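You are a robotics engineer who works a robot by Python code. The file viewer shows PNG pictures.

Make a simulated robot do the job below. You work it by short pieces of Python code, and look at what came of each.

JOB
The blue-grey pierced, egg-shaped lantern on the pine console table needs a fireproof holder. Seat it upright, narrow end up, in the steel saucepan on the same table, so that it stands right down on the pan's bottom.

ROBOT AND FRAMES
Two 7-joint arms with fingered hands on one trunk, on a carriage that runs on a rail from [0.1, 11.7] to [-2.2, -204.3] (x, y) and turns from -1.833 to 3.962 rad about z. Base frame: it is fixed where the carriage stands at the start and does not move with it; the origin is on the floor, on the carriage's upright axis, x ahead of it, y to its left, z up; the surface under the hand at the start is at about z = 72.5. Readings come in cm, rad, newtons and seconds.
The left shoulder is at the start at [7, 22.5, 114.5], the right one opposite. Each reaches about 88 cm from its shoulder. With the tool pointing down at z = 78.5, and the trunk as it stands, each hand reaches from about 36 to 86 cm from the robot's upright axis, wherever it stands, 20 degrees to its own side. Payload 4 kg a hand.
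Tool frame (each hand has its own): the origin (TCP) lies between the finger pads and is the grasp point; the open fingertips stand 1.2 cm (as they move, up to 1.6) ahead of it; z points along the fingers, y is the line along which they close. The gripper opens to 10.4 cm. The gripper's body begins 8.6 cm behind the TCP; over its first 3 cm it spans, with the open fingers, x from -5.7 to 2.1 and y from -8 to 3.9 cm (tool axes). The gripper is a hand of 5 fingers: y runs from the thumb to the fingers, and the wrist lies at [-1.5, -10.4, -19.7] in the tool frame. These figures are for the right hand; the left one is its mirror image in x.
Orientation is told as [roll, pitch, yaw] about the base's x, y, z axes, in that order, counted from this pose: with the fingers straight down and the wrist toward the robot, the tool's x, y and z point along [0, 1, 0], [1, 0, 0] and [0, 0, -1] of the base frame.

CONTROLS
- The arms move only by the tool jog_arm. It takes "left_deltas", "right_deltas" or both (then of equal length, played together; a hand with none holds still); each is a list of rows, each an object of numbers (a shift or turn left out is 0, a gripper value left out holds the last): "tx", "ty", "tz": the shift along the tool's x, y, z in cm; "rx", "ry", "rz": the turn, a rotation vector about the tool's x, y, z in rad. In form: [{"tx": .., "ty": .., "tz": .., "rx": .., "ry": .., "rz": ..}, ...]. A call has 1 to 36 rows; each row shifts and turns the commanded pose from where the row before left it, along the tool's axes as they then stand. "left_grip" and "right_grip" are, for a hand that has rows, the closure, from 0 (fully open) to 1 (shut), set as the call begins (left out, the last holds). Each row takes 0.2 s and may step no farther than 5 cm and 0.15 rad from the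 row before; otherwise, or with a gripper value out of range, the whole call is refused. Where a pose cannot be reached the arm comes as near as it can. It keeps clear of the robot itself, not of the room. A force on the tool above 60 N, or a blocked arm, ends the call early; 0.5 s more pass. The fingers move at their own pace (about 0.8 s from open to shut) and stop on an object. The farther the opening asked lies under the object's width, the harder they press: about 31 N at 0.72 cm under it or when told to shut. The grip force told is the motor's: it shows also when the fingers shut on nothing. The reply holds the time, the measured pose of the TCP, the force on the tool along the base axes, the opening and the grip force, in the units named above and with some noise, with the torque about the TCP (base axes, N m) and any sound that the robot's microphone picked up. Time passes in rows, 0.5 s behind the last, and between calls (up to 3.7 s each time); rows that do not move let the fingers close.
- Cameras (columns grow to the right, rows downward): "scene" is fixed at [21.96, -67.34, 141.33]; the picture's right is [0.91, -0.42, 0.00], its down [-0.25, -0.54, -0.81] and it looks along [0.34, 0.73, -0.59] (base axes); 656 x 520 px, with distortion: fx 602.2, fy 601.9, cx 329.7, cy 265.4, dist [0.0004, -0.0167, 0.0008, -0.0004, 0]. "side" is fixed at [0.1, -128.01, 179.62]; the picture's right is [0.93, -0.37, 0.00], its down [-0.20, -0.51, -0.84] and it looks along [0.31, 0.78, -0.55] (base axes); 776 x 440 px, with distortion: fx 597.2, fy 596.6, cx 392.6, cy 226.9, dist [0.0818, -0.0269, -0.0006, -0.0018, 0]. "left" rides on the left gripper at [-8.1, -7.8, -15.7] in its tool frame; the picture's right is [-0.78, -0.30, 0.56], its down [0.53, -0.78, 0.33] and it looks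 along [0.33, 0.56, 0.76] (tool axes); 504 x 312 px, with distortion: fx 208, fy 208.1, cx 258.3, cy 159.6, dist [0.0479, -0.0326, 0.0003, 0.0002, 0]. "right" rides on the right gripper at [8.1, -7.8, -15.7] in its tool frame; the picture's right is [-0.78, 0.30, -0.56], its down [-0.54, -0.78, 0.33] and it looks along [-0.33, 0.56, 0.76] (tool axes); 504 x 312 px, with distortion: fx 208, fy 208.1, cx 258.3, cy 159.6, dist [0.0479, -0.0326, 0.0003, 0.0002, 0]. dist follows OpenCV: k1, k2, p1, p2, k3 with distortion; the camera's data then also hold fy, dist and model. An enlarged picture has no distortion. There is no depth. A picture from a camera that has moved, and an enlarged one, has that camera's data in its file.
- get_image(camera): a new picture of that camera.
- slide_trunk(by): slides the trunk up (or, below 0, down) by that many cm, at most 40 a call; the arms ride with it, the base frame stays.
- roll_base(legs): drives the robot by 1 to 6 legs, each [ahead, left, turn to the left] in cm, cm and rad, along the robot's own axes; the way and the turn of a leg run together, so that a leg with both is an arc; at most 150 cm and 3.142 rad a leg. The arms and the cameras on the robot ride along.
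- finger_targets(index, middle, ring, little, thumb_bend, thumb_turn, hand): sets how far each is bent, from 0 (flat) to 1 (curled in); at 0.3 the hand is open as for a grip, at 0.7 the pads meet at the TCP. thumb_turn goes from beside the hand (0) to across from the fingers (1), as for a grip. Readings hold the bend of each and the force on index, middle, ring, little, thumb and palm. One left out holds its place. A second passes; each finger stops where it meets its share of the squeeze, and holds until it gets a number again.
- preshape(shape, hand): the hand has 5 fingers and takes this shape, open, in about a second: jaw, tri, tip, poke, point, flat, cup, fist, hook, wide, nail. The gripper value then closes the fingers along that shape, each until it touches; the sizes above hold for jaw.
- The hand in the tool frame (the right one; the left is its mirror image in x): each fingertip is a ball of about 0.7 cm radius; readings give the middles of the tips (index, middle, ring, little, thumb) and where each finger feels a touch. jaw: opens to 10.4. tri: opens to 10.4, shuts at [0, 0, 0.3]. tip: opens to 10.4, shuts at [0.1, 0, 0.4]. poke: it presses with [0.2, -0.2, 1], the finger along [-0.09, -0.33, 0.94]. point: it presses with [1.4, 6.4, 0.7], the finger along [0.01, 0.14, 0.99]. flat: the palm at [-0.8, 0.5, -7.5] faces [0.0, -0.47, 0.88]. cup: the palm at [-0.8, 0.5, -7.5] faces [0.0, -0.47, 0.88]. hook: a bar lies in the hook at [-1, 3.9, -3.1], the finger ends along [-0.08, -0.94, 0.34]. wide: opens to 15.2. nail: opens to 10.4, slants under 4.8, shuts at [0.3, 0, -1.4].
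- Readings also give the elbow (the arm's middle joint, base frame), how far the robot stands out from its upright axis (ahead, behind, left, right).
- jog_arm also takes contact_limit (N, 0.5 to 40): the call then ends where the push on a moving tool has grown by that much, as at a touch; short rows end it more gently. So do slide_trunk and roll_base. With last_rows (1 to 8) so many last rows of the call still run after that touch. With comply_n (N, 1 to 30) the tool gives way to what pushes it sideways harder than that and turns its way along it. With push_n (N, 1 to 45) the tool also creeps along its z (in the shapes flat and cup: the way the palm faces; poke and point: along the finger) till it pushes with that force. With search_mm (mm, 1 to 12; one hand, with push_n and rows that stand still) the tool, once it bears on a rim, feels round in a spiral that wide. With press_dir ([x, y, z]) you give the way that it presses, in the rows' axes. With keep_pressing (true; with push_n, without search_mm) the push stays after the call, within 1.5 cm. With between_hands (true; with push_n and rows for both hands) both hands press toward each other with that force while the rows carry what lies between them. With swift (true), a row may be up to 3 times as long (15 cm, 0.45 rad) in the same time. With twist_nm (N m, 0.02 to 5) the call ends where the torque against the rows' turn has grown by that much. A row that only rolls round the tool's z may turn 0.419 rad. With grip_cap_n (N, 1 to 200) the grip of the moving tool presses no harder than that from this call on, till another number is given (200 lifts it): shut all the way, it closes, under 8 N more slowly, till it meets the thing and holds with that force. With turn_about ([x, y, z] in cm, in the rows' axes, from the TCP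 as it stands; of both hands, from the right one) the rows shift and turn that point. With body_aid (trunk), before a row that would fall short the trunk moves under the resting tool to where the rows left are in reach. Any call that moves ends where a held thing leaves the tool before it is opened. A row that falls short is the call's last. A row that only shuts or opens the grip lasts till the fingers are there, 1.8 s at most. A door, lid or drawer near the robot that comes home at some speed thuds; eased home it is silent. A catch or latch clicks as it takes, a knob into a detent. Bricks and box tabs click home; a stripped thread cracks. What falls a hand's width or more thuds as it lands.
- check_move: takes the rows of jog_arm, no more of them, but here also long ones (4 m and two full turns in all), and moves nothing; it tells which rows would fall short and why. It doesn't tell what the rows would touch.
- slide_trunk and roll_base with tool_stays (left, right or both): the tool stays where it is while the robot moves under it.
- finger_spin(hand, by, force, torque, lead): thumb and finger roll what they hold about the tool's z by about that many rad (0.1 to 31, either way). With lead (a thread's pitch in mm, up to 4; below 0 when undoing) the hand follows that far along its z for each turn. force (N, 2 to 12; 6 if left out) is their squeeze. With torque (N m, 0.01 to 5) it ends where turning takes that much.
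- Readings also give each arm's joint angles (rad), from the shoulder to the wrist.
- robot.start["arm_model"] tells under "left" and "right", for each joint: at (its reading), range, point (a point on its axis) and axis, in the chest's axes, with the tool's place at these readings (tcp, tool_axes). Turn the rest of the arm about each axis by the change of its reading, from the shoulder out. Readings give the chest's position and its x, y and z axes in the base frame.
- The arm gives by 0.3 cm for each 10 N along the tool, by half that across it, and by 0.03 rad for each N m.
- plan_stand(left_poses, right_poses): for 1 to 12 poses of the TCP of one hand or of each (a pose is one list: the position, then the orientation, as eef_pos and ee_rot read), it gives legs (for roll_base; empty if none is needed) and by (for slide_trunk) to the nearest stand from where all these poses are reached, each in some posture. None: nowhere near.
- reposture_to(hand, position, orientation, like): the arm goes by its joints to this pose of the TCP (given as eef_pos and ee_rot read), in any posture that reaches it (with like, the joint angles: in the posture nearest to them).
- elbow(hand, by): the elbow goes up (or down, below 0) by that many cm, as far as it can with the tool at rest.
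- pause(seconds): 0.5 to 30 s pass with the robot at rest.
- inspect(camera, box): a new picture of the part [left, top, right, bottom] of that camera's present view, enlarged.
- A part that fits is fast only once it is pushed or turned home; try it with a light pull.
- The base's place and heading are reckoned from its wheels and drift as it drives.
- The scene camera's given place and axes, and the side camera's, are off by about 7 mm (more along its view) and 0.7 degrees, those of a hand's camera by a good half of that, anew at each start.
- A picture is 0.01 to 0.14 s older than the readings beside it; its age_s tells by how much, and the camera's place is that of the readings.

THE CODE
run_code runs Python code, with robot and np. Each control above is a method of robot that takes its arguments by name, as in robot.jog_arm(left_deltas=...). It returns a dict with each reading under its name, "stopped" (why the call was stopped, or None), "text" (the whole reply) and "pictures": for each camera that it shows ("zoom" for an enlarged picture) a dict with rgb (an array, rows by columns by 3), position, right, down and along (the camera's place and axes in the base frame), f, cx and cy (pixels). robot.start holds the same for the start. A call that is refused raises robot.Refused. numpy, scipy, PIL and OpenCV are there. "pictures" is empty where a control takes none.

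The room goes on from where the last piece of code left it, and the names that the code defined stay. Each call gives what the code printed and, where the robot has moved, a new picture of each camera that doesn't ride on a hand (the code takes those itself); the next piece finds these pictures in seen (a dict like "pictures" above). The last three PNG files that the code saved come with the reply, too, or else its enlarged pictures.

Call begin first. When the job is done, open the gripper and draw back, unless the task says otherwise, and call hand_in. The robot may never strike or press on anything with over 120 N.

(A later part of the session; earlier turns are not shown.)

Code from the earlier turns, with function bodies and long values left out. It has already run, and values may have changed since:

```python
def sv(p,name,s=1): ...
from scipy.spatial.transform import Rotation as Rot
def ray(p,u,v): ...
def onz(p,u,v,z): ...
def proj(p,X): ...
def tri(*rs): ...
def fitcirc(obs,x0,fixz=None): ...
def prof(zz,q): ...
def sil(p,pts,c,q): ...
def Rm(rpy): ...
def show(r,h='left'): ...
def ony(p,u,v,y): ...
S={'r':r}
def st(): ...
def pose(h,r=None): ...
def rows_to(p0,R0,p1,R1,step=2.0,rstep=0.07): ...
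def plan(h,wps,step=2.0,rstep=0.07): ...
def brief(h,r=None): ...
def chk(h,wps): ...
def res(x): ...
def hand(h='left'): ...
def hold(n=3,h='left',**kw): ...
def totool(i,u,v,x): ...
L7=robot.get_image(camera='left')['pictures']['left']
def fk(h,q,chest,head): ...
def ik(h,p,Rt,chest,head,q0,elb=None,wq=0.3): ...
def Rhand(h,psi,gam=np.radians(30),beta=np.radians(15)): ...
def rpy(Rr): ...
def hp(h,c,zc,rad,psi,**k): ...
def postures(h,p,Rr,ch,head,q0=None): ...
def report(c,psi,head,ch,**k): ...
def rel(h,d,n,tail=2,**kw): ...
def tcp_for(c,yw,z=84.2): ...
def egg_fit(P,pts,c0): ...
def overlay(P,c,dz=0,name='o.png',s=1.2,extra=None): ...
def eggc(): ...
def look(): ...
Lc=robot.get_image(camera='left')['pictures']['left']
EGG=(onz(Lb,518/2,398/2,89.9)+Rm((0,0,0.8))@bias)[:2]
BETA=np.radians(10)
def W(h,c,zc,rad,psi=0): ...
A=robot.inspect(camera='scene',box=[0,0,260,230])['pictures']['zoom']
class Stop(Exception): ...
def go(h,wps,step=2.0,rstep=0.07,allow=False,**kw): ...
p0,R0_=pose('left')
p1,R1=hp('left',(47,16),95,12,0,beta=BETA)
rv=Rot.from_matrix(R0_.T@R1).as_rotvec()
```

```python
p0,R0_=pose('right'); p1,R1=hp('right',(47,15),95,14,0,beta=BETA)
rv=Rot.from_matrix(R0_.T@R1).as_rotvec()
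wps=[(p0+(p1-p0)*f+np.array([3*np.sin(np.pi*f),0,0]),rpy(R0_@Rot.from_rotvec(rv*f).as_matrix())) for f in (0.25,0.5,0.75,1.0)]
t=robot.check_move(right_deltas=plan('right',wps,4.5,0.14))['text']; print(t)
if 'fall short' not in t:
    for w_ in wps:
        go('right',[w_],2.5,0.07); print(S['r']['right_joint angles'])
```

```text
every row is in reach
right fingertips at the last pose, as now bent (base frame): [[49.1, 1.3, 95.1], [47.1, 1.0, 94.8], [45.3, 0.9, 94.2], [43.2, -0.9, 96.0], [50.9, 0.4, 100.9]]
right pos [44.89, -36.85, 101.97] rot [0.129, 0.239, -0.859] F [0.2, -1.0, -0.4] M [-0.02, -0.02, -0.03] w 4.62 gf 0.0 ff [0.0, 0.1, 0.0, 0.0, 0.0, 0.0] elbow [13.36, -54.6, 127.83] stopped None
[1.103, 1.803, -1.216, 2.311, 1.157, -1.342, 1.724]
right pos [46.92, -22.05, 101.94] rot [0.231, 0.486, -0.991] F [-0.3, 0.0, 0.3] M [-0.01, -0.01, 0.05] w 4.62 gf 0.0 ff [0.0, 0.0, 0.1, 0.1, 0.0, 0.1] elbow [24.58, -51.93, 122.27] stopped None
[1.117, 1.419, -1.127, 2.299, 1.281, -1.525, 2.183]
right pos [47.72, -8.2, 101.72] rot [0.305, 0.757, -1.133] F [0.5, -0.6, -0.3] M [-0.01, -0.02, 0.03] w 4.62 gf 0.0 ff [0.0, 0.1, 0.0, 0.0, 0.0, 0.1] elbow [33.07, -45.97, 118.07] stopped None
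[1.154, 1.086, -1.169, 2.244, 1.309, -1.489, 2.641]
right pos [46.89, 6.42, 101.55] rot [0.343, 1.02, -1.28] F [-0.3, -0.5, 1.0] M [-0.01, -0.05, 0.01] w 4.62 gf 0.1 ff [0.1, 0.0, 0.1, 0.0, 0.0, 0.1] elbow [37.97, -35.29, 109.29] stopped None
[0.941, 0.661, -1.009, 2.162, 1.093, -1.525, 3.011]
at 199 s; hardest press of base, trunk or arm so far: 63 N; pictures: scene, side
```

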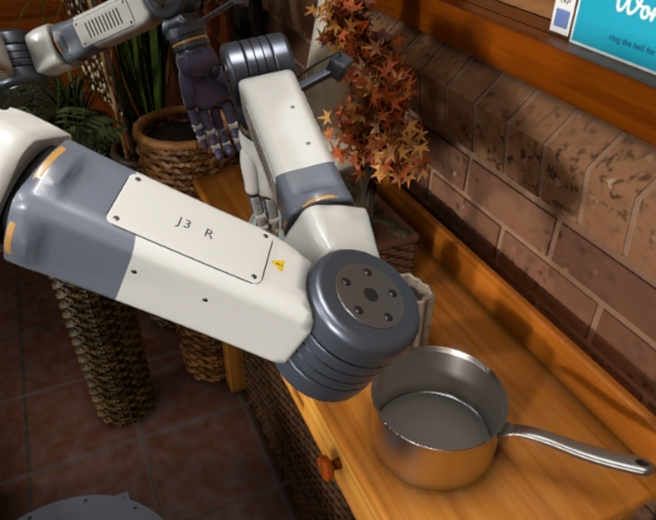

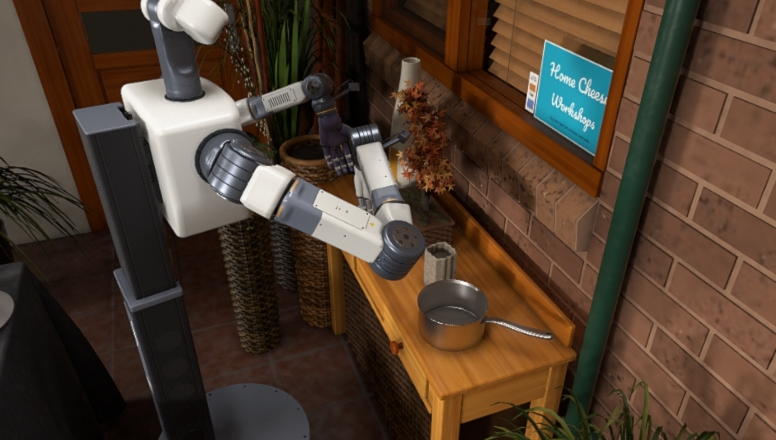

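```python
S['r']=robot.elbow(hand='right',by=-9); brief('right'); print(S['r']['right_joint angles'])
if S['r']['stopped']: raise Stop()
go('left',[W('left',(50,17.1),88,11.5)],1.5,0.05,contact_limit=5); print(S['r']['left_joint angles'])
go('right',[W('right',(50,17.1),88,11.5)],1.5,0.05,contact_limit=5); print(S['r']['right_joint angles'])
La=robot.get_image(camera='left')['pictures']['left']; overlay(La,EGG,name='l.png',s=2)
Ra=robot.get_image(camera='right')['pictures']['right']; overlay(Ra,EGG,name='r.png',s=2)
```

```text
right pos [46.86, 6.37, 101.52] rot [0.341, 1.019, -1.278] F [-0.6, 0.2, 0.1] M [0.01, 0.0, 0.01] w 4.61 gf 0.1 ff [0.0, 0.0, 0.1, 0.1, 0.0, 0.0] elbow [33.13, -28.9, 100.0] stopped None
[0.627, 0.405, -0.618, 2.162, 0.88, -1.855, 2.789]
left pos [50.23, 23.36, 94.43] rot [-0.34, 1.023, 1.278] F [0.4, -0.3, 0.1] M [0.0, -0.01, -0.02] w 4.73 gf 0.0 ff [0.0, 0.0, 0.0, 0.1, 0.0, 0.0] elbow [16.67, 47.87, 105.79] stopped None
[0.731, 0.705, -0.73, 1.717, 1.267, -1.496, 2.028]
right pos [50.09, 10.84, 94.8] rot [0.343, 1.019, -1.277] F [-0.6, 0.3, -0.1] M [0.0, 0.01, 0.02] w 4.65 gf 0.0 ff [0.1, 0.0, 0.0, 0.1, 0.0, 0.0] elbow [32.19, -26.49, 98.2] stopped None
[0.592, 0.326, -0.726, 1.932, 0.731, -1.663, 2.688]
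at 208 s; hardest press of base, trunk or arm so far: 63 N; pictures: scene, side, l.png, r.png
```

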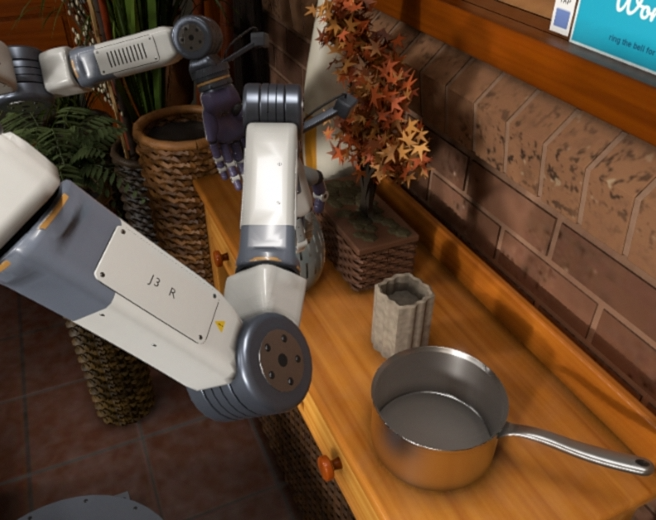

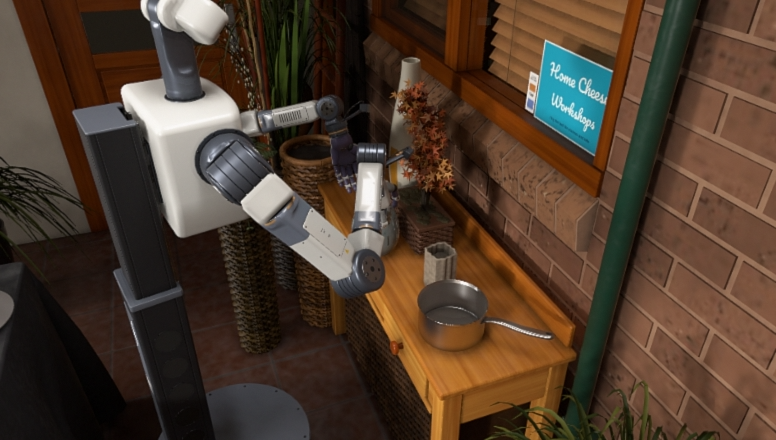

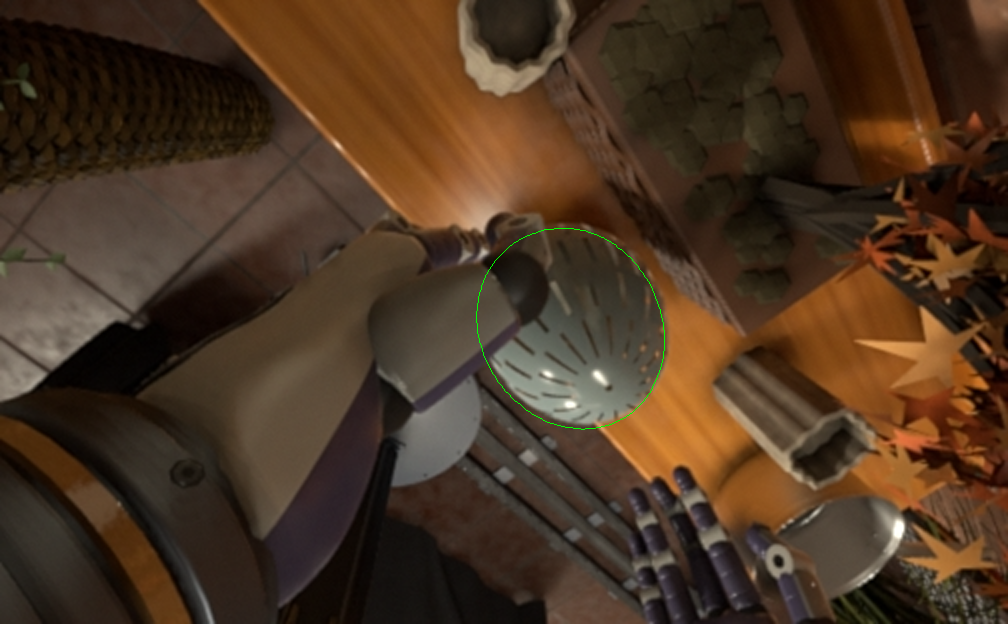

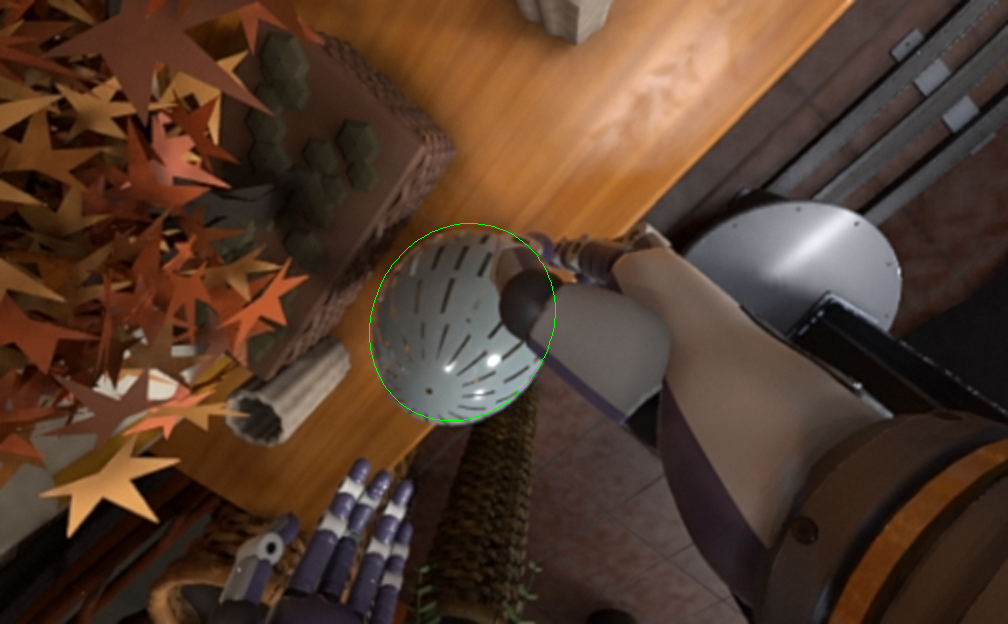

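```python
print(tri(ray(La,304,193.5),ray(Ra,214.5,195.5)))
def campts(h,p,Rr):
    c=p+Rr@np.array([8.1*(1 if h=='right' else -1),-7.8,-15.7]); th=np.linspace(0,6.28,12)
    return np.concatenate([c+2.3*np.stack([np.cos(th),np.sin(th),0*th],1)+[0,0,dz] for dz in (0,3)])
X=np.concatenate([campts(h,*hp(h,EGG,81.5,7.6,0,beta=BETA)) for h in ('left','right')]); print(X[:24].mean(0),X[24:].mean(0))
overlay(L7,EGG,name='l.png',s=2,extra=X); overlay(Lc,EGG,name='l2.png',s=2,extra=X); overlay(La,EGG,name='l3.png',s=2,extra=X[24:])
```

```text
(array([52.71733222, 17.32839524, 89.89492126]), [0.38, 0.38])
[ 58.17100574  29.08519724 105.34862584] [ 58.17100574   5.08026815 105.34862584]
at 208 s; hardest press of base, trunk or arm so far: 63 N; pictures: l.png, l2.png, l3.png
```

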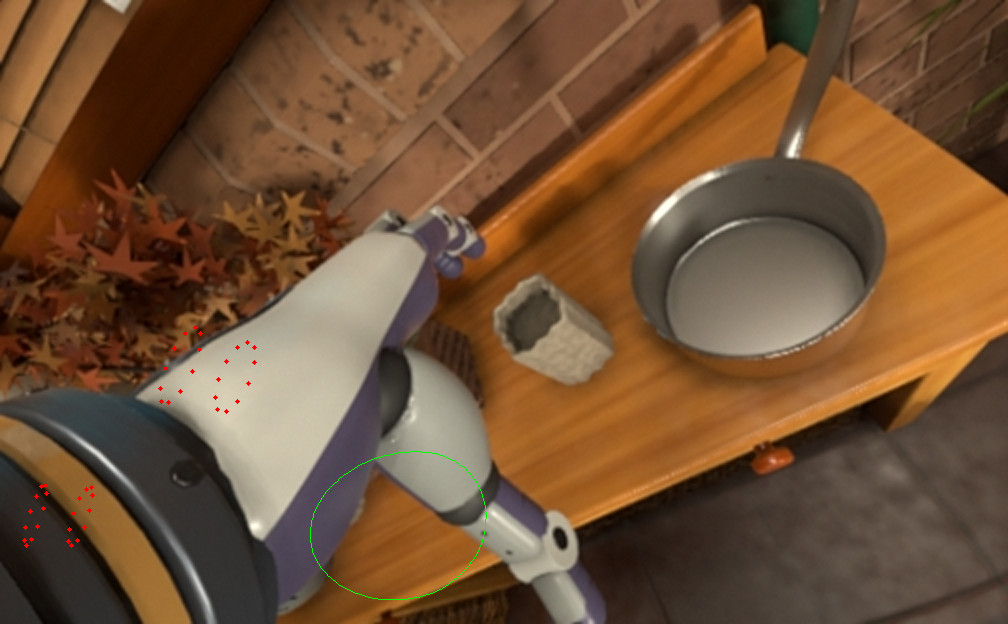

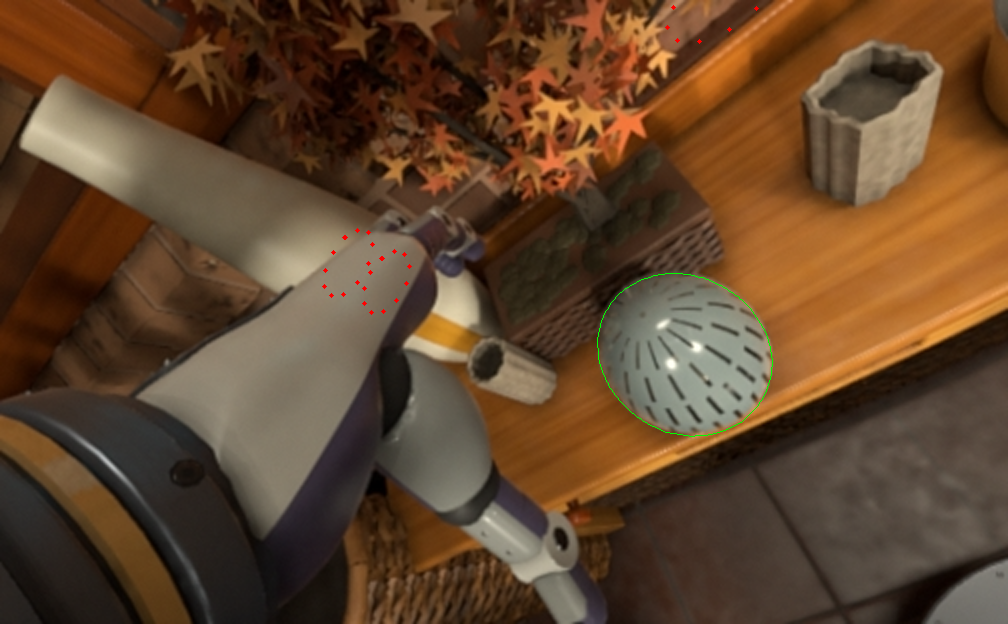

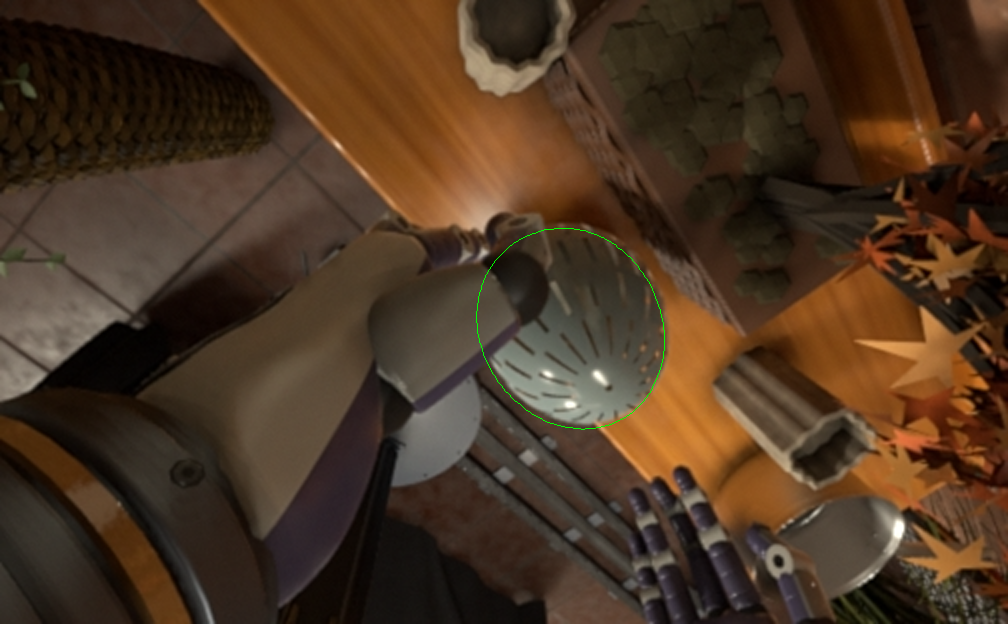

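```python
EGG=np.array([52.65,17.25])
def tipsb(h,r=None):
    r=r or S['r']; T,Rr=pose(h,r); return T+np.array(r[h+'_fingertips'])@Rr.T
for h in ('left','right'):
    go(h,[W(h,(51,17.25),82.5,10)],1.0,0.05,contact_limit=3)
    go(h,[W(h,EGG,81.5,8.7)],0.5,0.05,contact_limit=3); print(tipsb(h).round(2).tolist(),S['r'][h+'_joint angles'])
La=robot.get_image(camera='left')['pictures']['left']; overlay(La,EGG,name='l.png',s=2,extra=tipsb('right'))
Ra=robot.get_image(camera='right')['pictures']['right']; overlay(Ra,EGG,name='r.png',s=2,extra=tipsb('left'))
```

```text
left pos [50.83, 21.82, 89.05] rot [-0.341, 1.023, 1.28] F [-0.8, -0.3, 0.2] M [0.02, -0.05, 0.0] w 4.73 gf 0.0 ff [0.0, 0.0, 0.0, 0.1, 0.0, 0.0] elbow [16.78, 46.06, 103.67] stopped None
left pos [52.53, 20.73, 87.98] rot [-0.322, 1.021, 1.284] F [-0.9, 0.4, -0.2] M [-0.03, -0.02, 0.0] w 4.73 gf 0.1 ff [0.0, 0.0, 0.0, 0.0, 0.0, 0.1] elbow [18.29, 44.61, 103.28] stopped None
[[54.53, 25.69, 81.66], [52.55, 26.11, 81.35], [50.65, 26.17, 80.93], [48.77, 27.95, 82.57], [56.44, 26.83, 87.46]] [0.705, 0.585, -0.796, 1.553, 1.171, -1.401, 1.958]
right pos [50.9, 12.38, 88.99] rot [0.33, 1.027, -1.288] F [0.1, -0.4, -0.9] M [0.03, 0.0, 0.01] w 4.64 gf 0.0 ff [0.0, 0.1, 0.0, 0.1, 0.0, 0.0] elbow [31.1, -25.88, 97.09] stopped None
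right pos [52.53, 14.0, 88.08] rot [0.342, 1.022, -1.266] F [-0.3, 0.3, 0.1] M [0.02, 0.0, 0.0] w 4.64 gf 0.3 ff [0.0, 0.0, 0.1, 0.0, 0.1, 0.0] elbow [31.61, -24.34, 97.46] stopped None
[[54.6, 9.09, 81.75], [52.7, 8.74, 81.41], [50.8, 8.74, 80.76], [48.82, 6.83, 82.4], [56.44, 8.18, 87.45]] [0.578, 0.262, -0.792, 1.695, 0.663, -1.471, 2.594]
at 216 s; hardest press of base, trunk or arm so far: 63 N; pictures: scene, side, l.png, r.png
```

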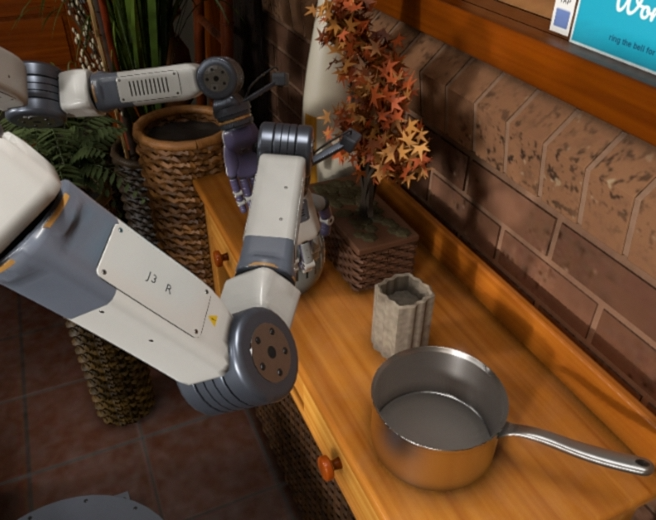

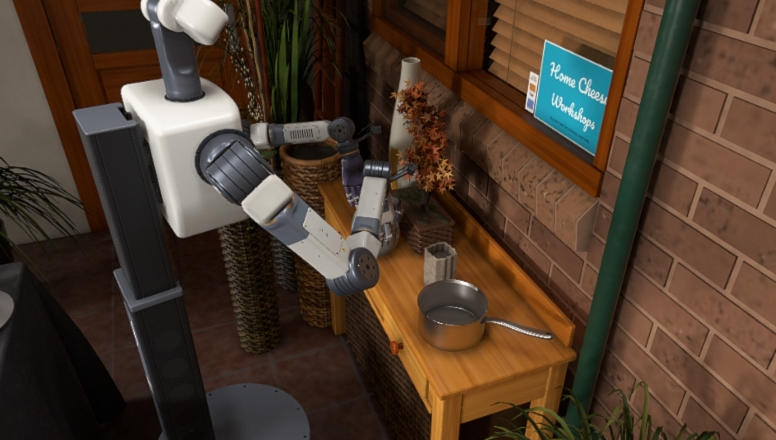

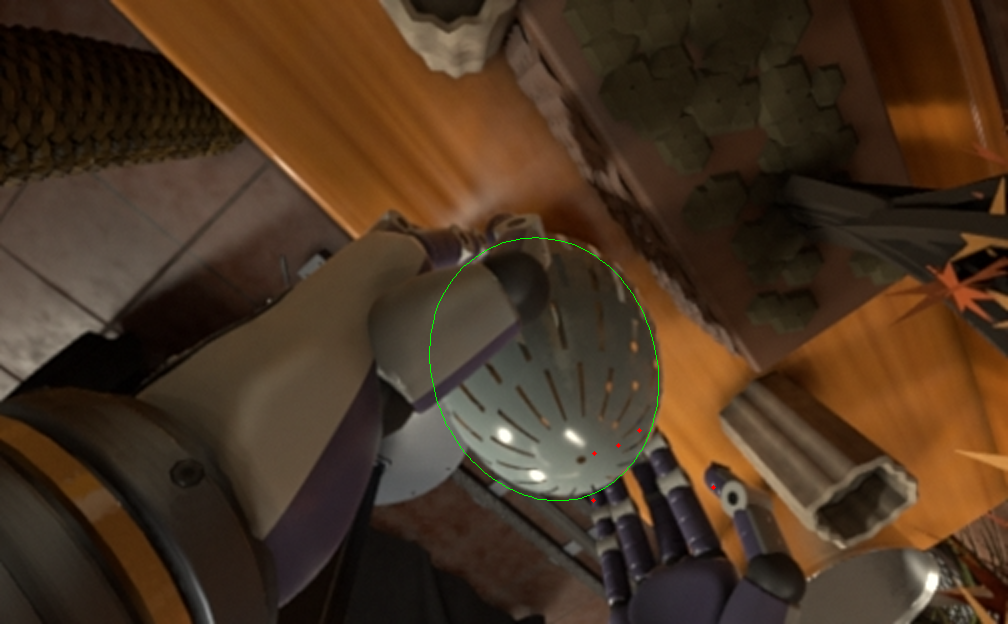

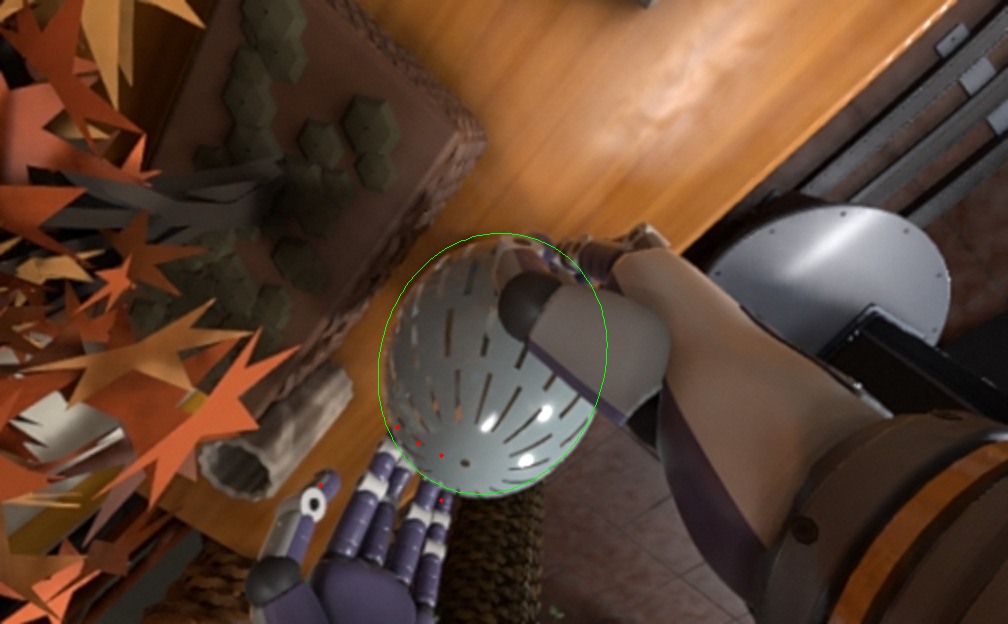

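```python
def both(dl,dr,n=1,tail=3,allow=False,quiet=False,**kw):
    a={}
    for h,d in (('left',dl),('right',dr)):
        t=pose(h)[1].T@np.array(d,float)/n
        a[h+'_deltas']=[dict(tx=float(t[0]),ty=float(t[1]),tz=float(t[2]))]*n+[dict(tz=0.0)]*tail
    r=robot.jog_arm(**a,**kw); S['r']=r
    if not quiet: b2()
    if r['stopped'] and not allow: raise Stop(r['stopped'])
    return r
def b2():
    r=S['r']
    for h in ('left','right'):
        print(' ',h[0],'tips',tipsb(h)[:3].round(2).tolist(),'F',r[h+'_ft_force'],'ff',r[h+'_finger forces'][:3],'bend',r[h+'_bend'][:3])
    print('  sumF',(np.array(r['left_ft_force'])+r['right_ft_force']).round(1),'stopped',r['stopped'])
for i in range(10):
    fl=sum(S['r']['left_finger forces'][:3]); fr=sum(S['r']['right_finger forces'][:3])
    if fl>0.8 and fr>0.8: break
    both((0,-0.2*(fl<=0.8),0),(0,0.2*(fr<=0.8),0),quiet=True)
b2()
for i in range(4):
    both((0,-0.15,0),(0,0.15,0))
    if abs(S['r']['left_ft_force'][1])>18: break
```

```text
l tips [[54.52, 24.59, 81.59], [52.51, 24.84, 81.4], [50.56, 24.87, 80.97]] F [-0.4, 1.3, -1.4] ff [0.5, 0.7, 0.0] bend [0.12, 0.15, 0.11]
  r tips [[54.59, 10.06, 81.78], [52.63, 9.57, 81.43], [50.79, 9.72, 80.8]] F [0.0, -0.5, -0.5] ff [0.9, 0.7, 0.3] bend [0.12, 0.15, 0.11]
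  sumF [-0.4  0.8 -1.9] stopped None
  l tips [[54.59, 24.7, 81.79], [52.56, 24.83, 81.55], [50.62, 24.86, 81.13]] F [-0.3, 3.3, 0.9] ff [1.1, 1.4, 0.1] bend [0.11, 0.15, 0.11]
  r tips [[54.6, 10.0, 81.8], [52.61, 9.5, 81.35], [50.65, 9.56, 80.91]] F [1.1, -3.6, -0.7] ff [3.1, 0.6, 0.0] bend [0.14, 0.15, 0.11]
  sumF [ 0.8 -0.3  0.2] stopped None
  l tips [[54.65, 24.5, 81.65], [52.6, 24.75, 81.38], [50.67, 24.6, 80.77]] F [-0.2, 5.2, 1.7] ff [0.7, 1.7, 1.6] bend [0.11, 0.15, 0.1]
  r tips [[54.75, 9.99, 81.65], [52.72, 9.76, 81.37], [50.91, 9.91, 80.91]] F [-0.6, -4.6, 0.9] ff [0.1, 1.4, 3.4] bend [0.11, 0.15, 0.11]
  sumF [-0.8  0.6  2.6] stopped None
  l tips [[54.48, 24.42, 81.67], [52.55, 24.8, 81.36], [50.74, 24.88, 80.75]] F [1.1, 6.2, -1.1] ff [5.5, 0.5, 0.0] bend [0.13, 0.15, 0.11]
  r tips [[54.77, 9.91, 81.63], [52.63, 9.71, 81.33], [50.69, 9.74, 80.94]] F [0.3, -5.1, 2.2] ff [0.1, 3.5, 1.7] bend [0.09, 0.14, 0.1]
  sumF [1.4 1.1 1.1] stopped None
  l tips [[54.6, 24.51, 81.72], [52.63, 24.72, 81.51], [50.61, 24.45, 80.93]] F [0.2, 6.3, 2.2] ff [0.5, 2.3, 3.2] bend [0.09, 0.14, 0.11]
  r tips [[54.77, 10.02, 81.75], [52.73, 9.74, 81.48], [50.74, 9.88, 80.9]] F [0.2, -8.3, 2.1] ff [0.9, 3.3, 3.6] bend [0.09, 0.14, 0.1]
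  sumF [ 0.4 -2.   4.3] stopped None
at 229 s; hardest press of base, trunk or arm so far: 63 N; pictures: scene, side
```

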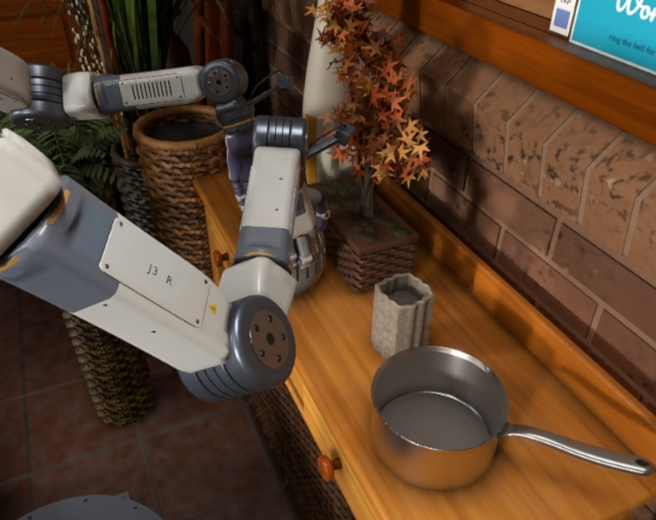

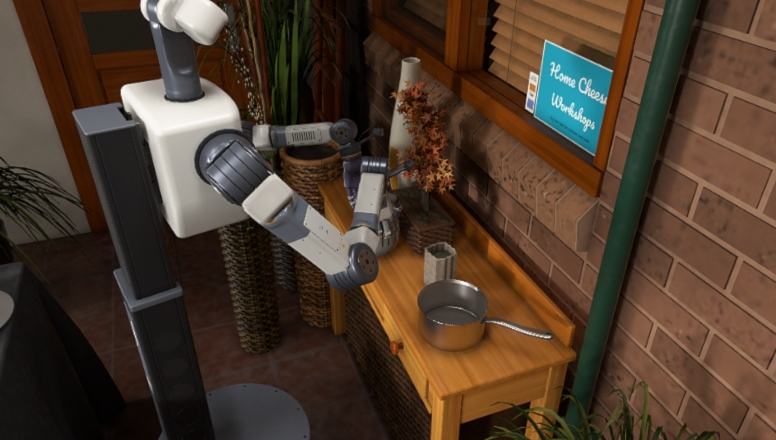

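```python
def b3():
    r=S['r']; print(r['time_s'],'L',r['left_ft_force'],r['left_finger forces'][:3],r['left_bend'][:3],'R',r['right_ft_force'],r['right_finger forces'][:3],r['right_bend'][:3],'z',tipsb('left')[:3,2].mean().round(2),tipsb('right')[:3,2].mean().round(2),'gap',(tipsb('left')[:3,1].mean()-tipsb('right')[:3,1].mean()).round(2))
for i in range(3): st(); b3()
for i in range(6):
    both((0,-0.2,0),(0,0.2,0),quiet=True); b3()
    if abs(S['r']['left_ft_force'][1])>18: break
for i in range(3): st(); b3()
print(S['r']['text'])
```

```text
229.6 L [-0.5, 5.6, 0.9] [1.2, 2.8, 2.1] [0.09, 0.14, 0.11] R [0.0, -7.6, 0.9] [0.9, 1.4, 6.1] [0.11, 0.15, 0.1] z 81.37 81.39 gap 14.67
230.1 L [-0.7, 5.6, 1.8] [1.6, 3.7, 0.2] [0.09, 0.14, 0.1] R [-0.2, -6.4, 0.8] [1.3, 4.1, 1.6] [0.1, 0.14, 0.1] z 81.43 81.39 gap 14.68
230.6 L [-1.3, 8.2, 3.0] [1.7, 3.6, 2.4] [0.09, 0.14, 0.1] R [0.4, -10.5, 0.6] [5.5, 0.3, 4.0] [0.14, 0.15, 0.12] z 81.25 81.37 gap 14.61
232.0 L [-0.2, 7.1, 1.3] [0.9, 3.1, 3.8] [0.09, 0.14, 0.11] R [0.6, -8.6, 1.0] [1.1, 2.4, 4.4] [0.12, 0.14, 0.1] z 81.22 81.46 gap 14.68
233.4 L [-0.6, 9.4, 0.9] [0.7, 3.6, 5.0] [0.09, 0.14, 0.11] R [0.7, -6.7, 3.2] [1.0, 6.3, 0.2] [0.08, 0.13, 0.06] z 81.29 81.38 gap 14.97
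234.7 L [1.3, 11.4, 0.4] [1.0, 3.9, 6.3] [0.08, 0.13, 0.1] R [-0.4, -11.2, 4.3] [0.1, 5.1, 6.2] [0.05, 0.13, 0.09] z 81.42 81.44 gap 14.82
236.1 L [0.5, 13.8, 1.9] [1.6, 4.9, 6.8] [0.07, 0.13, 0.09] R [-0.5, -14.5, 2.5] [0.0, 4.0, 9.8] [0.05, 0.14, 0.1] z 81.37 81.33 gap 14.64
237.0 L [0.1, 13.5, 1.6] [1.6, 7.0, 5.3] [0.07, 0.12, 0.09] R [-1.1, -16.5, 3.7] [0.1, 4.8, 11.5] [0.05, 0.14, 0.1] z 81.31 81.32 gap 14.77
238.3 L [0.5, 16.5, 0.5] [1.6, 6.8, 8.0] [0.06, 0.12, 0.09] R [-2.0, -17.9, 4.4] [0.0, 5.8, 12.4] [0.05, 0.13, 0.09] z 81.56 81.33 gap 14.64
238.8 L [1.7, 15.1, 1.0] [1.4, 6.5, 7.6] [0.06, 0.12, 0.09] R [-1.6, -17.4, 3.2] [0.0, 6.1, 11.8] [0.05, 0.13, 0.09] z 81.54 81.32 gap 14.63
239.3 L [1.2, 16.2, 0.4] [3.6, 5.7, 7.1] [0.07, 0.12, 0.09] R [-1.6, -18.2, 3.9] [0.0, 6.4, 11.6] [0.05, 0.13, 0.09] z 81.43 81.31 gap 14.65
239.8 L [0.8, 16.3, 0.3] [0.8, 7.1, 8.4] [0.08, 0.12, 0.09] R [-1.5, -17.6, 3.9] [0.0, 6.3, 11.4] [0.05, 0.13, 0.09] z 81.39 81.3 gap 14.64
time_s: 239.8
left_eef_pos: [52.5, 18.46, 88.03]
left_ee_rot: [-0.302, 0.977, 1.305]
left_ft_force: [0.8, 16.3, 0.3]
left_mean force: [0.33, 16.56, 0.35]
left_moment: [1.14, -0.03, -0.14]
left_gripper_width: 4.84
left_gripper_force: 8.4
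left_shape: fingers
left_bend: [0.08, 0.12, 0.09, 0.0, 0.99, 0.11]
left_finger forces: [0.8, 7.1, 8.4, 0.0, 0.1, 0.0]
left_fingertips: [[-1.01, 8.84, -1.54], [1.0, 8.8, -1.64], [3.09, 8.71, -1.39], [4.67, 7.68, -3.85], [-3.71, 4.08, -4.73]]
left_touch: [[-0.82, 8.61, -1.12], [1.07, 8.69, -1.33], [2.99, 8.61, -1.01], -, -]
left_joint angles: [0.731, 0.553, -0.852, 1.583, 1.112, -1.414, 2.04]
left_elbow: [19.68, 43.87, 103.19]
right_eef_pos: [52.73, 15.99, 87.94]
right_ee_rot: [0.311, 0.972, -1.302]
right_ft_force: [-1.5, -17.6, 3.9]
right_mean force: [-1.81, -17.52, 3.36]
right_moment: [-1.44, 0.14, 0.13]
right_gripper_width: 4.89
right_gripper_force: 9.5
right_shape: fingers
right_bend: [0.05, 0.13, 0.09, 0.0, 1.0, 0.12]
right_finger forces: [0.0, 6.3, 11.4, 0.0, 0.1, 0.1]
right_fingertips: [[0.85, 8.99, -1.66], [-1.07, 8.82, -1.71], [-3.09, 8.68, -1.37], [-4.72, 7.83, -3.72], [3.68, 4.04, -4.43]]
right_touch: [-, [-1.03, 8.6, -1.18], [-3.0, 8.55, -1.13], -, -]
right_joint angles: [0.623, 0.19, -0.824, 1.628, 0.62, -1.52, 2.618]
right_elbow: [32.95, -21.47, 98.28]
trunk travel left (down, up): [-74.0, 20.0]
robot x, y, heading: [-0.22, -0.21, 0.2]
stands out: [62.1, 60.0, 47.2, 223.7]
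chest position: [-0.1, -0.26, 124.45]
chest axes: [[0.9798, 0.2001, 0.0006], [-0.2001, 0.9798, 0.0002], [-0.0006, -0.0003, 1.0]]
hardest press of base, trunk or arm so far: 63 N
stops so far: 3
at 240 s; hardest press of base, trunk or arm so far: 63 N; pictures: scene, side
```

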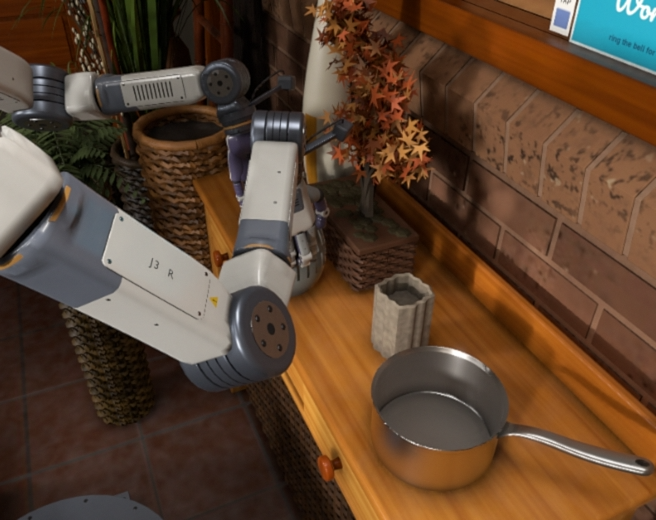

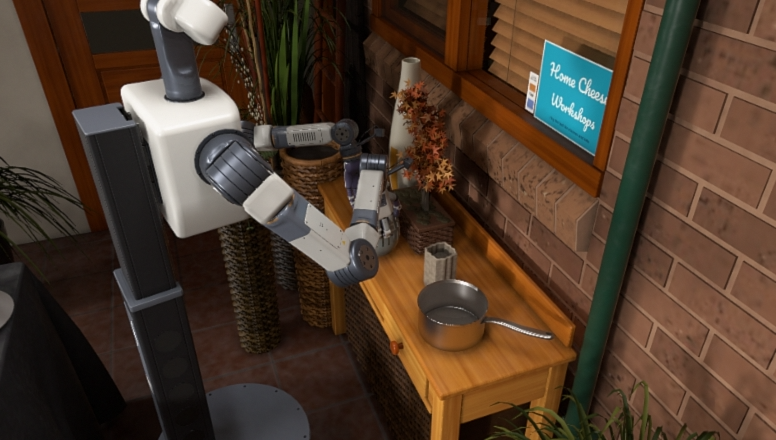

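```python
for h in ('left','right'):
    S['r']=robot.finger_targets(index=0.16,hand=h); b3()
for i in range(6): st(); b3()
```

```text
241.2 L [1.5, 17.3, 0.7] [4.8, 5.1, 8.0] [0.09, 0.13, 0.1] R [-0.6, -17.0, 4.0] [0.0, 6.6, 10.5] [0.05, 0.13, 0.09] z 81.49 81.3 gap 14.64
242.5 L [-0.9, 18.1, 0.4] [6.2, 4.7, 7.9] [0.09, 0.13, 0.1] R [0.3, -21.1, 1.4] [8.5, 2.7, 9.8] [0.11, 0.14, 0.11] z 81.53 81.5 gap 14.4
243.1 L [-1.4, 17.6, 0.6] [6.2, 4.5, 7.9] [0.09, 0.13, 0.1] R [0.1, -20.5, 2.3] [8.7, 2.7, 9.2] [0.11, 0.14, 0.11] z 81.53 81.5 gap 14.42
243.6 L [0.5, 18.9, 0.0] [6.1, 4.6, 7.7] [0.09, 0.13, 0.1] R [1.0, -19.5, 1.2] [10.5, 3.9, 5.6] [0.1, 0.14, 0.11] z 81.53 81.5 gap 14.34
244.1 L [-2.0, 18.6, -0.5] [6.2, 4.5, 7.8] [0.09, 0.13, 0.1] R [0.1, -19.6, 2.7] [9.2, 2.8, 8.4] [0.1, 0.14, 0.09] z 81.52 81.5 gap 14.38
244.6 L [-0.5, 18.6, 1.1] [6.1, 4.3, 7.7] [0.09, 0.13, 0.1] R [0.6, -17.0, 2.1] [11.9, 5.4, 0.1] [0.09, 0.13, 0.07] z 81.43 81.33 gap 14.55
245.1 L [-0.6, 18.4, 0.1] [6.3, 4.5, 7.8] [0.09, 0.13, 0.1] R [1.0, -18.0, 2.7] [10.9, 4.6, 2.3] [0.09, 0.13, 0.08] z 81.45 81.28 gap 14.43
245.6 L [-1.0, 18.3, 1.0] [6.2, 4.6, 7.8] [0.09, 0.13, 0.1] R [1.9, -19.8, 1.8] [9.0, 3.2, 7.3] [0.1, 0.14, 0.1] z 81.44 81.44 gap 14.41
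at 246 s; hardest press of base, trunk or arm so far: 63 N; pictures: scene, side
```

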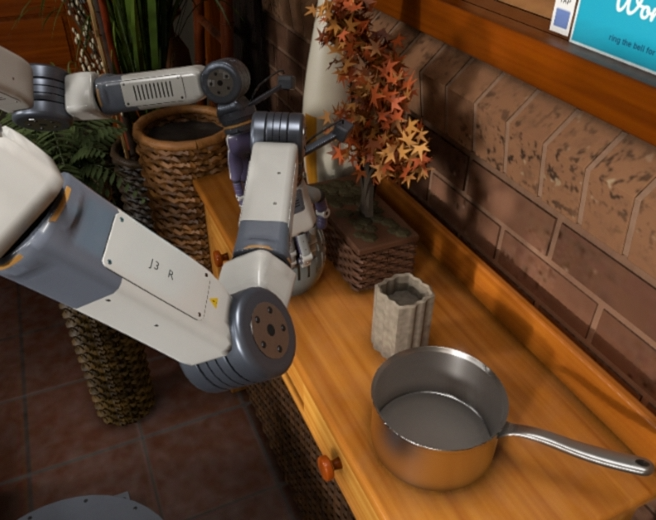

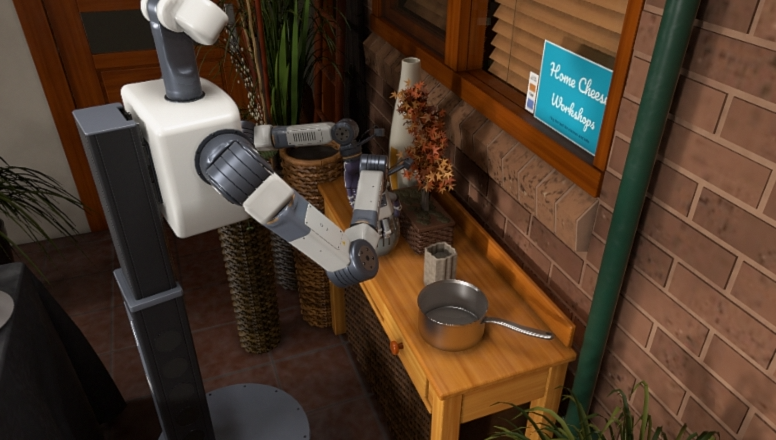

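```python
S['r']=robot.finger_targets(ring=0.16,hand='right'); b3()
S['r']=robot.finger_targets(ring=0.16,hand='left'); b3()
for i in range(12): st(); b3()
```

```text
246.5 L [-0.4, 17.5, 0.4] [6.1, 4.5, 7.9] [0.09, 0.13, 0.1] R [0.4, -20.5, 1.4] [8.5, 2.7, 9.2] [0.11, 0.14, 0.1] z 81.45 81.37 gap 14.47
247.7 L [-0.7, 18.4, 0.2] [6.2, 4.6, 7.9] [0.09, 0.13, 0.1] R [0.4, -21.8, 2.1] [8.5, 2.6, 9.2] [0.11, 0.14, 0.1] z 81.45 81.37 gap 14.47
248.2 L [-0.9, 18.1, 1.2] [6.2, 4.6, 8.0] [0.09, 0.13, 0.1] R [0.5, -21.3, 1.7] [8.4, 2.6, 9.2] [0.11, 0.14, 0.1] z 81.45 81.37 gap 14.47
248.7 L [-1.9, 18.3, 0.6] [6.2, 4.5, 7.9] [0.09, 0.13, 0.1] R [0.7, -19.9, 1.0] [8.5, 2.7, 9.1] [0.11, 0.14, 0.1] z 81.45 81.37 gap 14.47
249.2 L [-0.6, 17.7, 0.6] [6.2, 4.6, 7.9] [0.09, 0.13, 0.1] R [0.6, -20.7, 1.6] [8.5, 2.6, 9.2] [0.11, 0.14, 0.1] z 81.45 81.37 gap 14.47
249.8 L [-0.5, 18.8, -0.2] [6.2, 4.6, 7.9] [0.09, 0.13, 0.1] R [0.6, -20.6, 1.4] [8.6, 2.6, 9.1] [0.11, 0.14, 0.1] z 81.45 81.37 gap 14.47
250.3 L [-1.3, 18.0, 0.4] [6.4, 4.5, 7.8] [0.09, 0.13, 0.1] R [1.6, -20.6, 1.3] [8.5, 2.6, 9.2] [0.11, 0.14, 0.1] z 81.45 81.37 gap 14.47
250.8 L [-0.9, 18.4, 0.2] [6.2, 4.6, 7.9] [0.09, 0.13, 0.1] R [0.8, -20.0, 1.6] [8.5, 2.6, 9.2] [0.11, 0.14, 0.1] z 81.45 81.37 gap 14.48
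251.3 L [-0.6, 18.2, 1.0] [6.2, 4.6, 7.9] [0.09, 0.13, 0.1] R [1.0, -20.3, 0.7] [8.5, 2.5, 9.1] [0.11, 0.14, 0.1] z 81.45 81.37 gap 14.48
251.8 L [-0.6, 17.9, 0.6] [6.2, 4.6, 7.8] [0.09, 0.13, 0.1] R [1.1, -20.3, 1.7] [8.4, 2.6, 9.2] [0.11, 0.14, 0.1] z 81.45 81.37 gap 14.47
252.3 L [-1.6, 18.1, -1.2] [6.1, 4.6, 7.9] [0.09, 0.13, 0.1] R [0.2, -20.7, 1.2] [8.5, 2.6, 9.1] [0.11, 0.14, 0.1] z 81.45 81.37 gap 14.47
252.8 L [-0.3, 18.9, 0.8] [6.2, 4.7, 7.9] [0.09, 0.13, 0.1] R [0.2, -20.2, 0.8] [8.5, 2.6, 9.3] [0.11, 0.14, 0.1] z 81.45 81.37 gap 14.47
253.3 L [-0.5, 18.2, -0.8] [6.1, 4.6, 8.0] [0.09, 0.13, 0.1] R [0.4, -20.2, 1.6] [8.5, 2.6, 9.1] [0.11, 0.14, 0.1] z 81.45 81.37 gap 14.47
253.8 L [-0.4, 17.5, 0.1] [6.3, 4.7, 7.9] [0.09, 0.13, 0.1] R [0.9, -20.3, 2.0] [8.5, 2.6, 9.2] [0.11, 0.14, 0.1] z 81.45 81.37 gap 14.47
at 254 s; hardest press of base, trunk or arm so far: 63 N; pictures: scene, side
```

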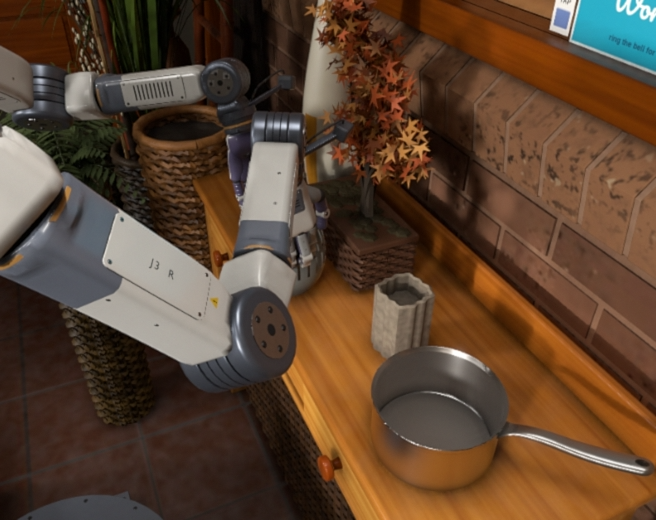

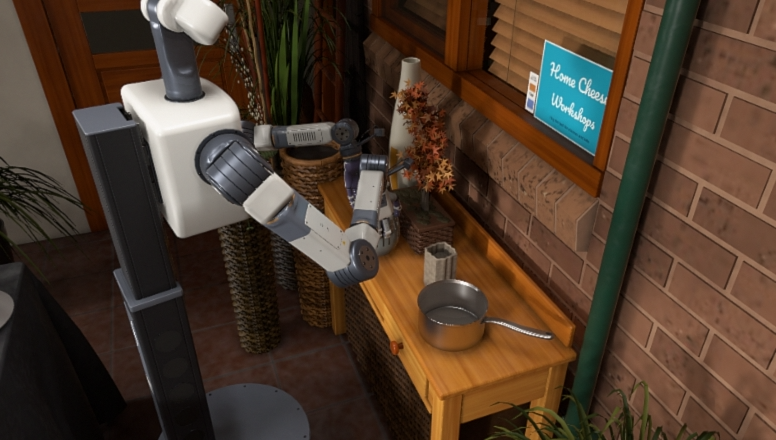

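```python
both((0,-0.3,0),(0,0.15,0),n=2,tail=5,quiet=True,grip_cap_n=200); b3()
for i in range(3): st(); b3()
both((0,-0.2,0),(0,0.2,0),n=2,tail=5,quiet=True); b3()
for i in range(3): st(); b3()
def hc(tag=''):
    La=robot.get_image(camera='left')['pictures']['left']; Ra=robot.get_image(camera='right')['pictures']['right']
    sv(La,'l.png',2); sv(Ra,'r.png',2); return La,Ra
La0,Ra0=hc()
```

```text
255.3 L [-0.6, 20.7, -0.1] [6.8, 5.1, 9.1] [0.08, 0.12, 0.09] R [1.3, -22.4, 2.3] [9.3, 3.0, 9.5] [0.11, 0.14, 0.1] z 81.32 81.36 gap 14.53
255.8 L [-1.4, 20.5, 0.8] [6.8, 5.3, 9.1] [0.08, 0.12, 0.09] R [1.2, -22.1, 2.1] [9.4, 3.0, 9.6] [0.11, 0.14, 0.1] z 81.32 81.36 gap 14.53
256.3 L [-1.3, 20.2, 0.1] [6.8, 5.3, 9.2] [0.08, 0.12, 0.09] R [1.2, -22.5, 2.0] [9.3, 2.9, 9.6] [0.11, 0.14, 0.1] z 81.32 81.36 gap 14.53
256.8 L [-1.5, 21.0, 0.3] [6.8, 5.3, 9.1] [0.08, 0.12, 0.09] R [1.9, -22.7, 1.1] [9.2, 3.0, 9.5] [0.11, 0.14, 0.1] z 81.32 81.36 gap 14.52
258.3 L [0.3, 22.2, 0.4] [7.3, 5.6, 9.6] [0.08, 0.12, 0.09] R [0.4, -23.7, 2.2] [10.1, 3.3, 10.1] [0.11, 0.14, 0.1] z 81.38 81.35 gap 14.5
258.8 L [-1.0, 23.4, 0.4] [7.4, 5.7, 9.5] [0.08, 0.12, 0.09] R [-0.4, -23.5, 1.7] [10.1, 3.3, 10.2] [0.11, 0.14, 0.1] z 81.38 81.35 gap 14.49
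259.3 L [-0.7, 21.7, 0.7] [7.4, 5.7, 9.7] [0.08, 0.12, 0.09] R [1.0, -24.3, 1.8] [10.1, 3.2, 10.2] [0.11, 0.14, 0.1] z 81.38 81.35 gap 14.48
259.8 L [-0.8, 21.8, -0.2] [7.3, 5.7, 9.7] [0.08, 0.12, 0.09] R [0.7, -22.8, 1.9] [10.0, 3.3, 10.2] [0.11, 0.14, 0.1] z 81.38 81.35 gap 14.48
at 260 s; hardest press of base, trunk or arm so far: 63 N; pictures: scene, side, l.png, r.png
```

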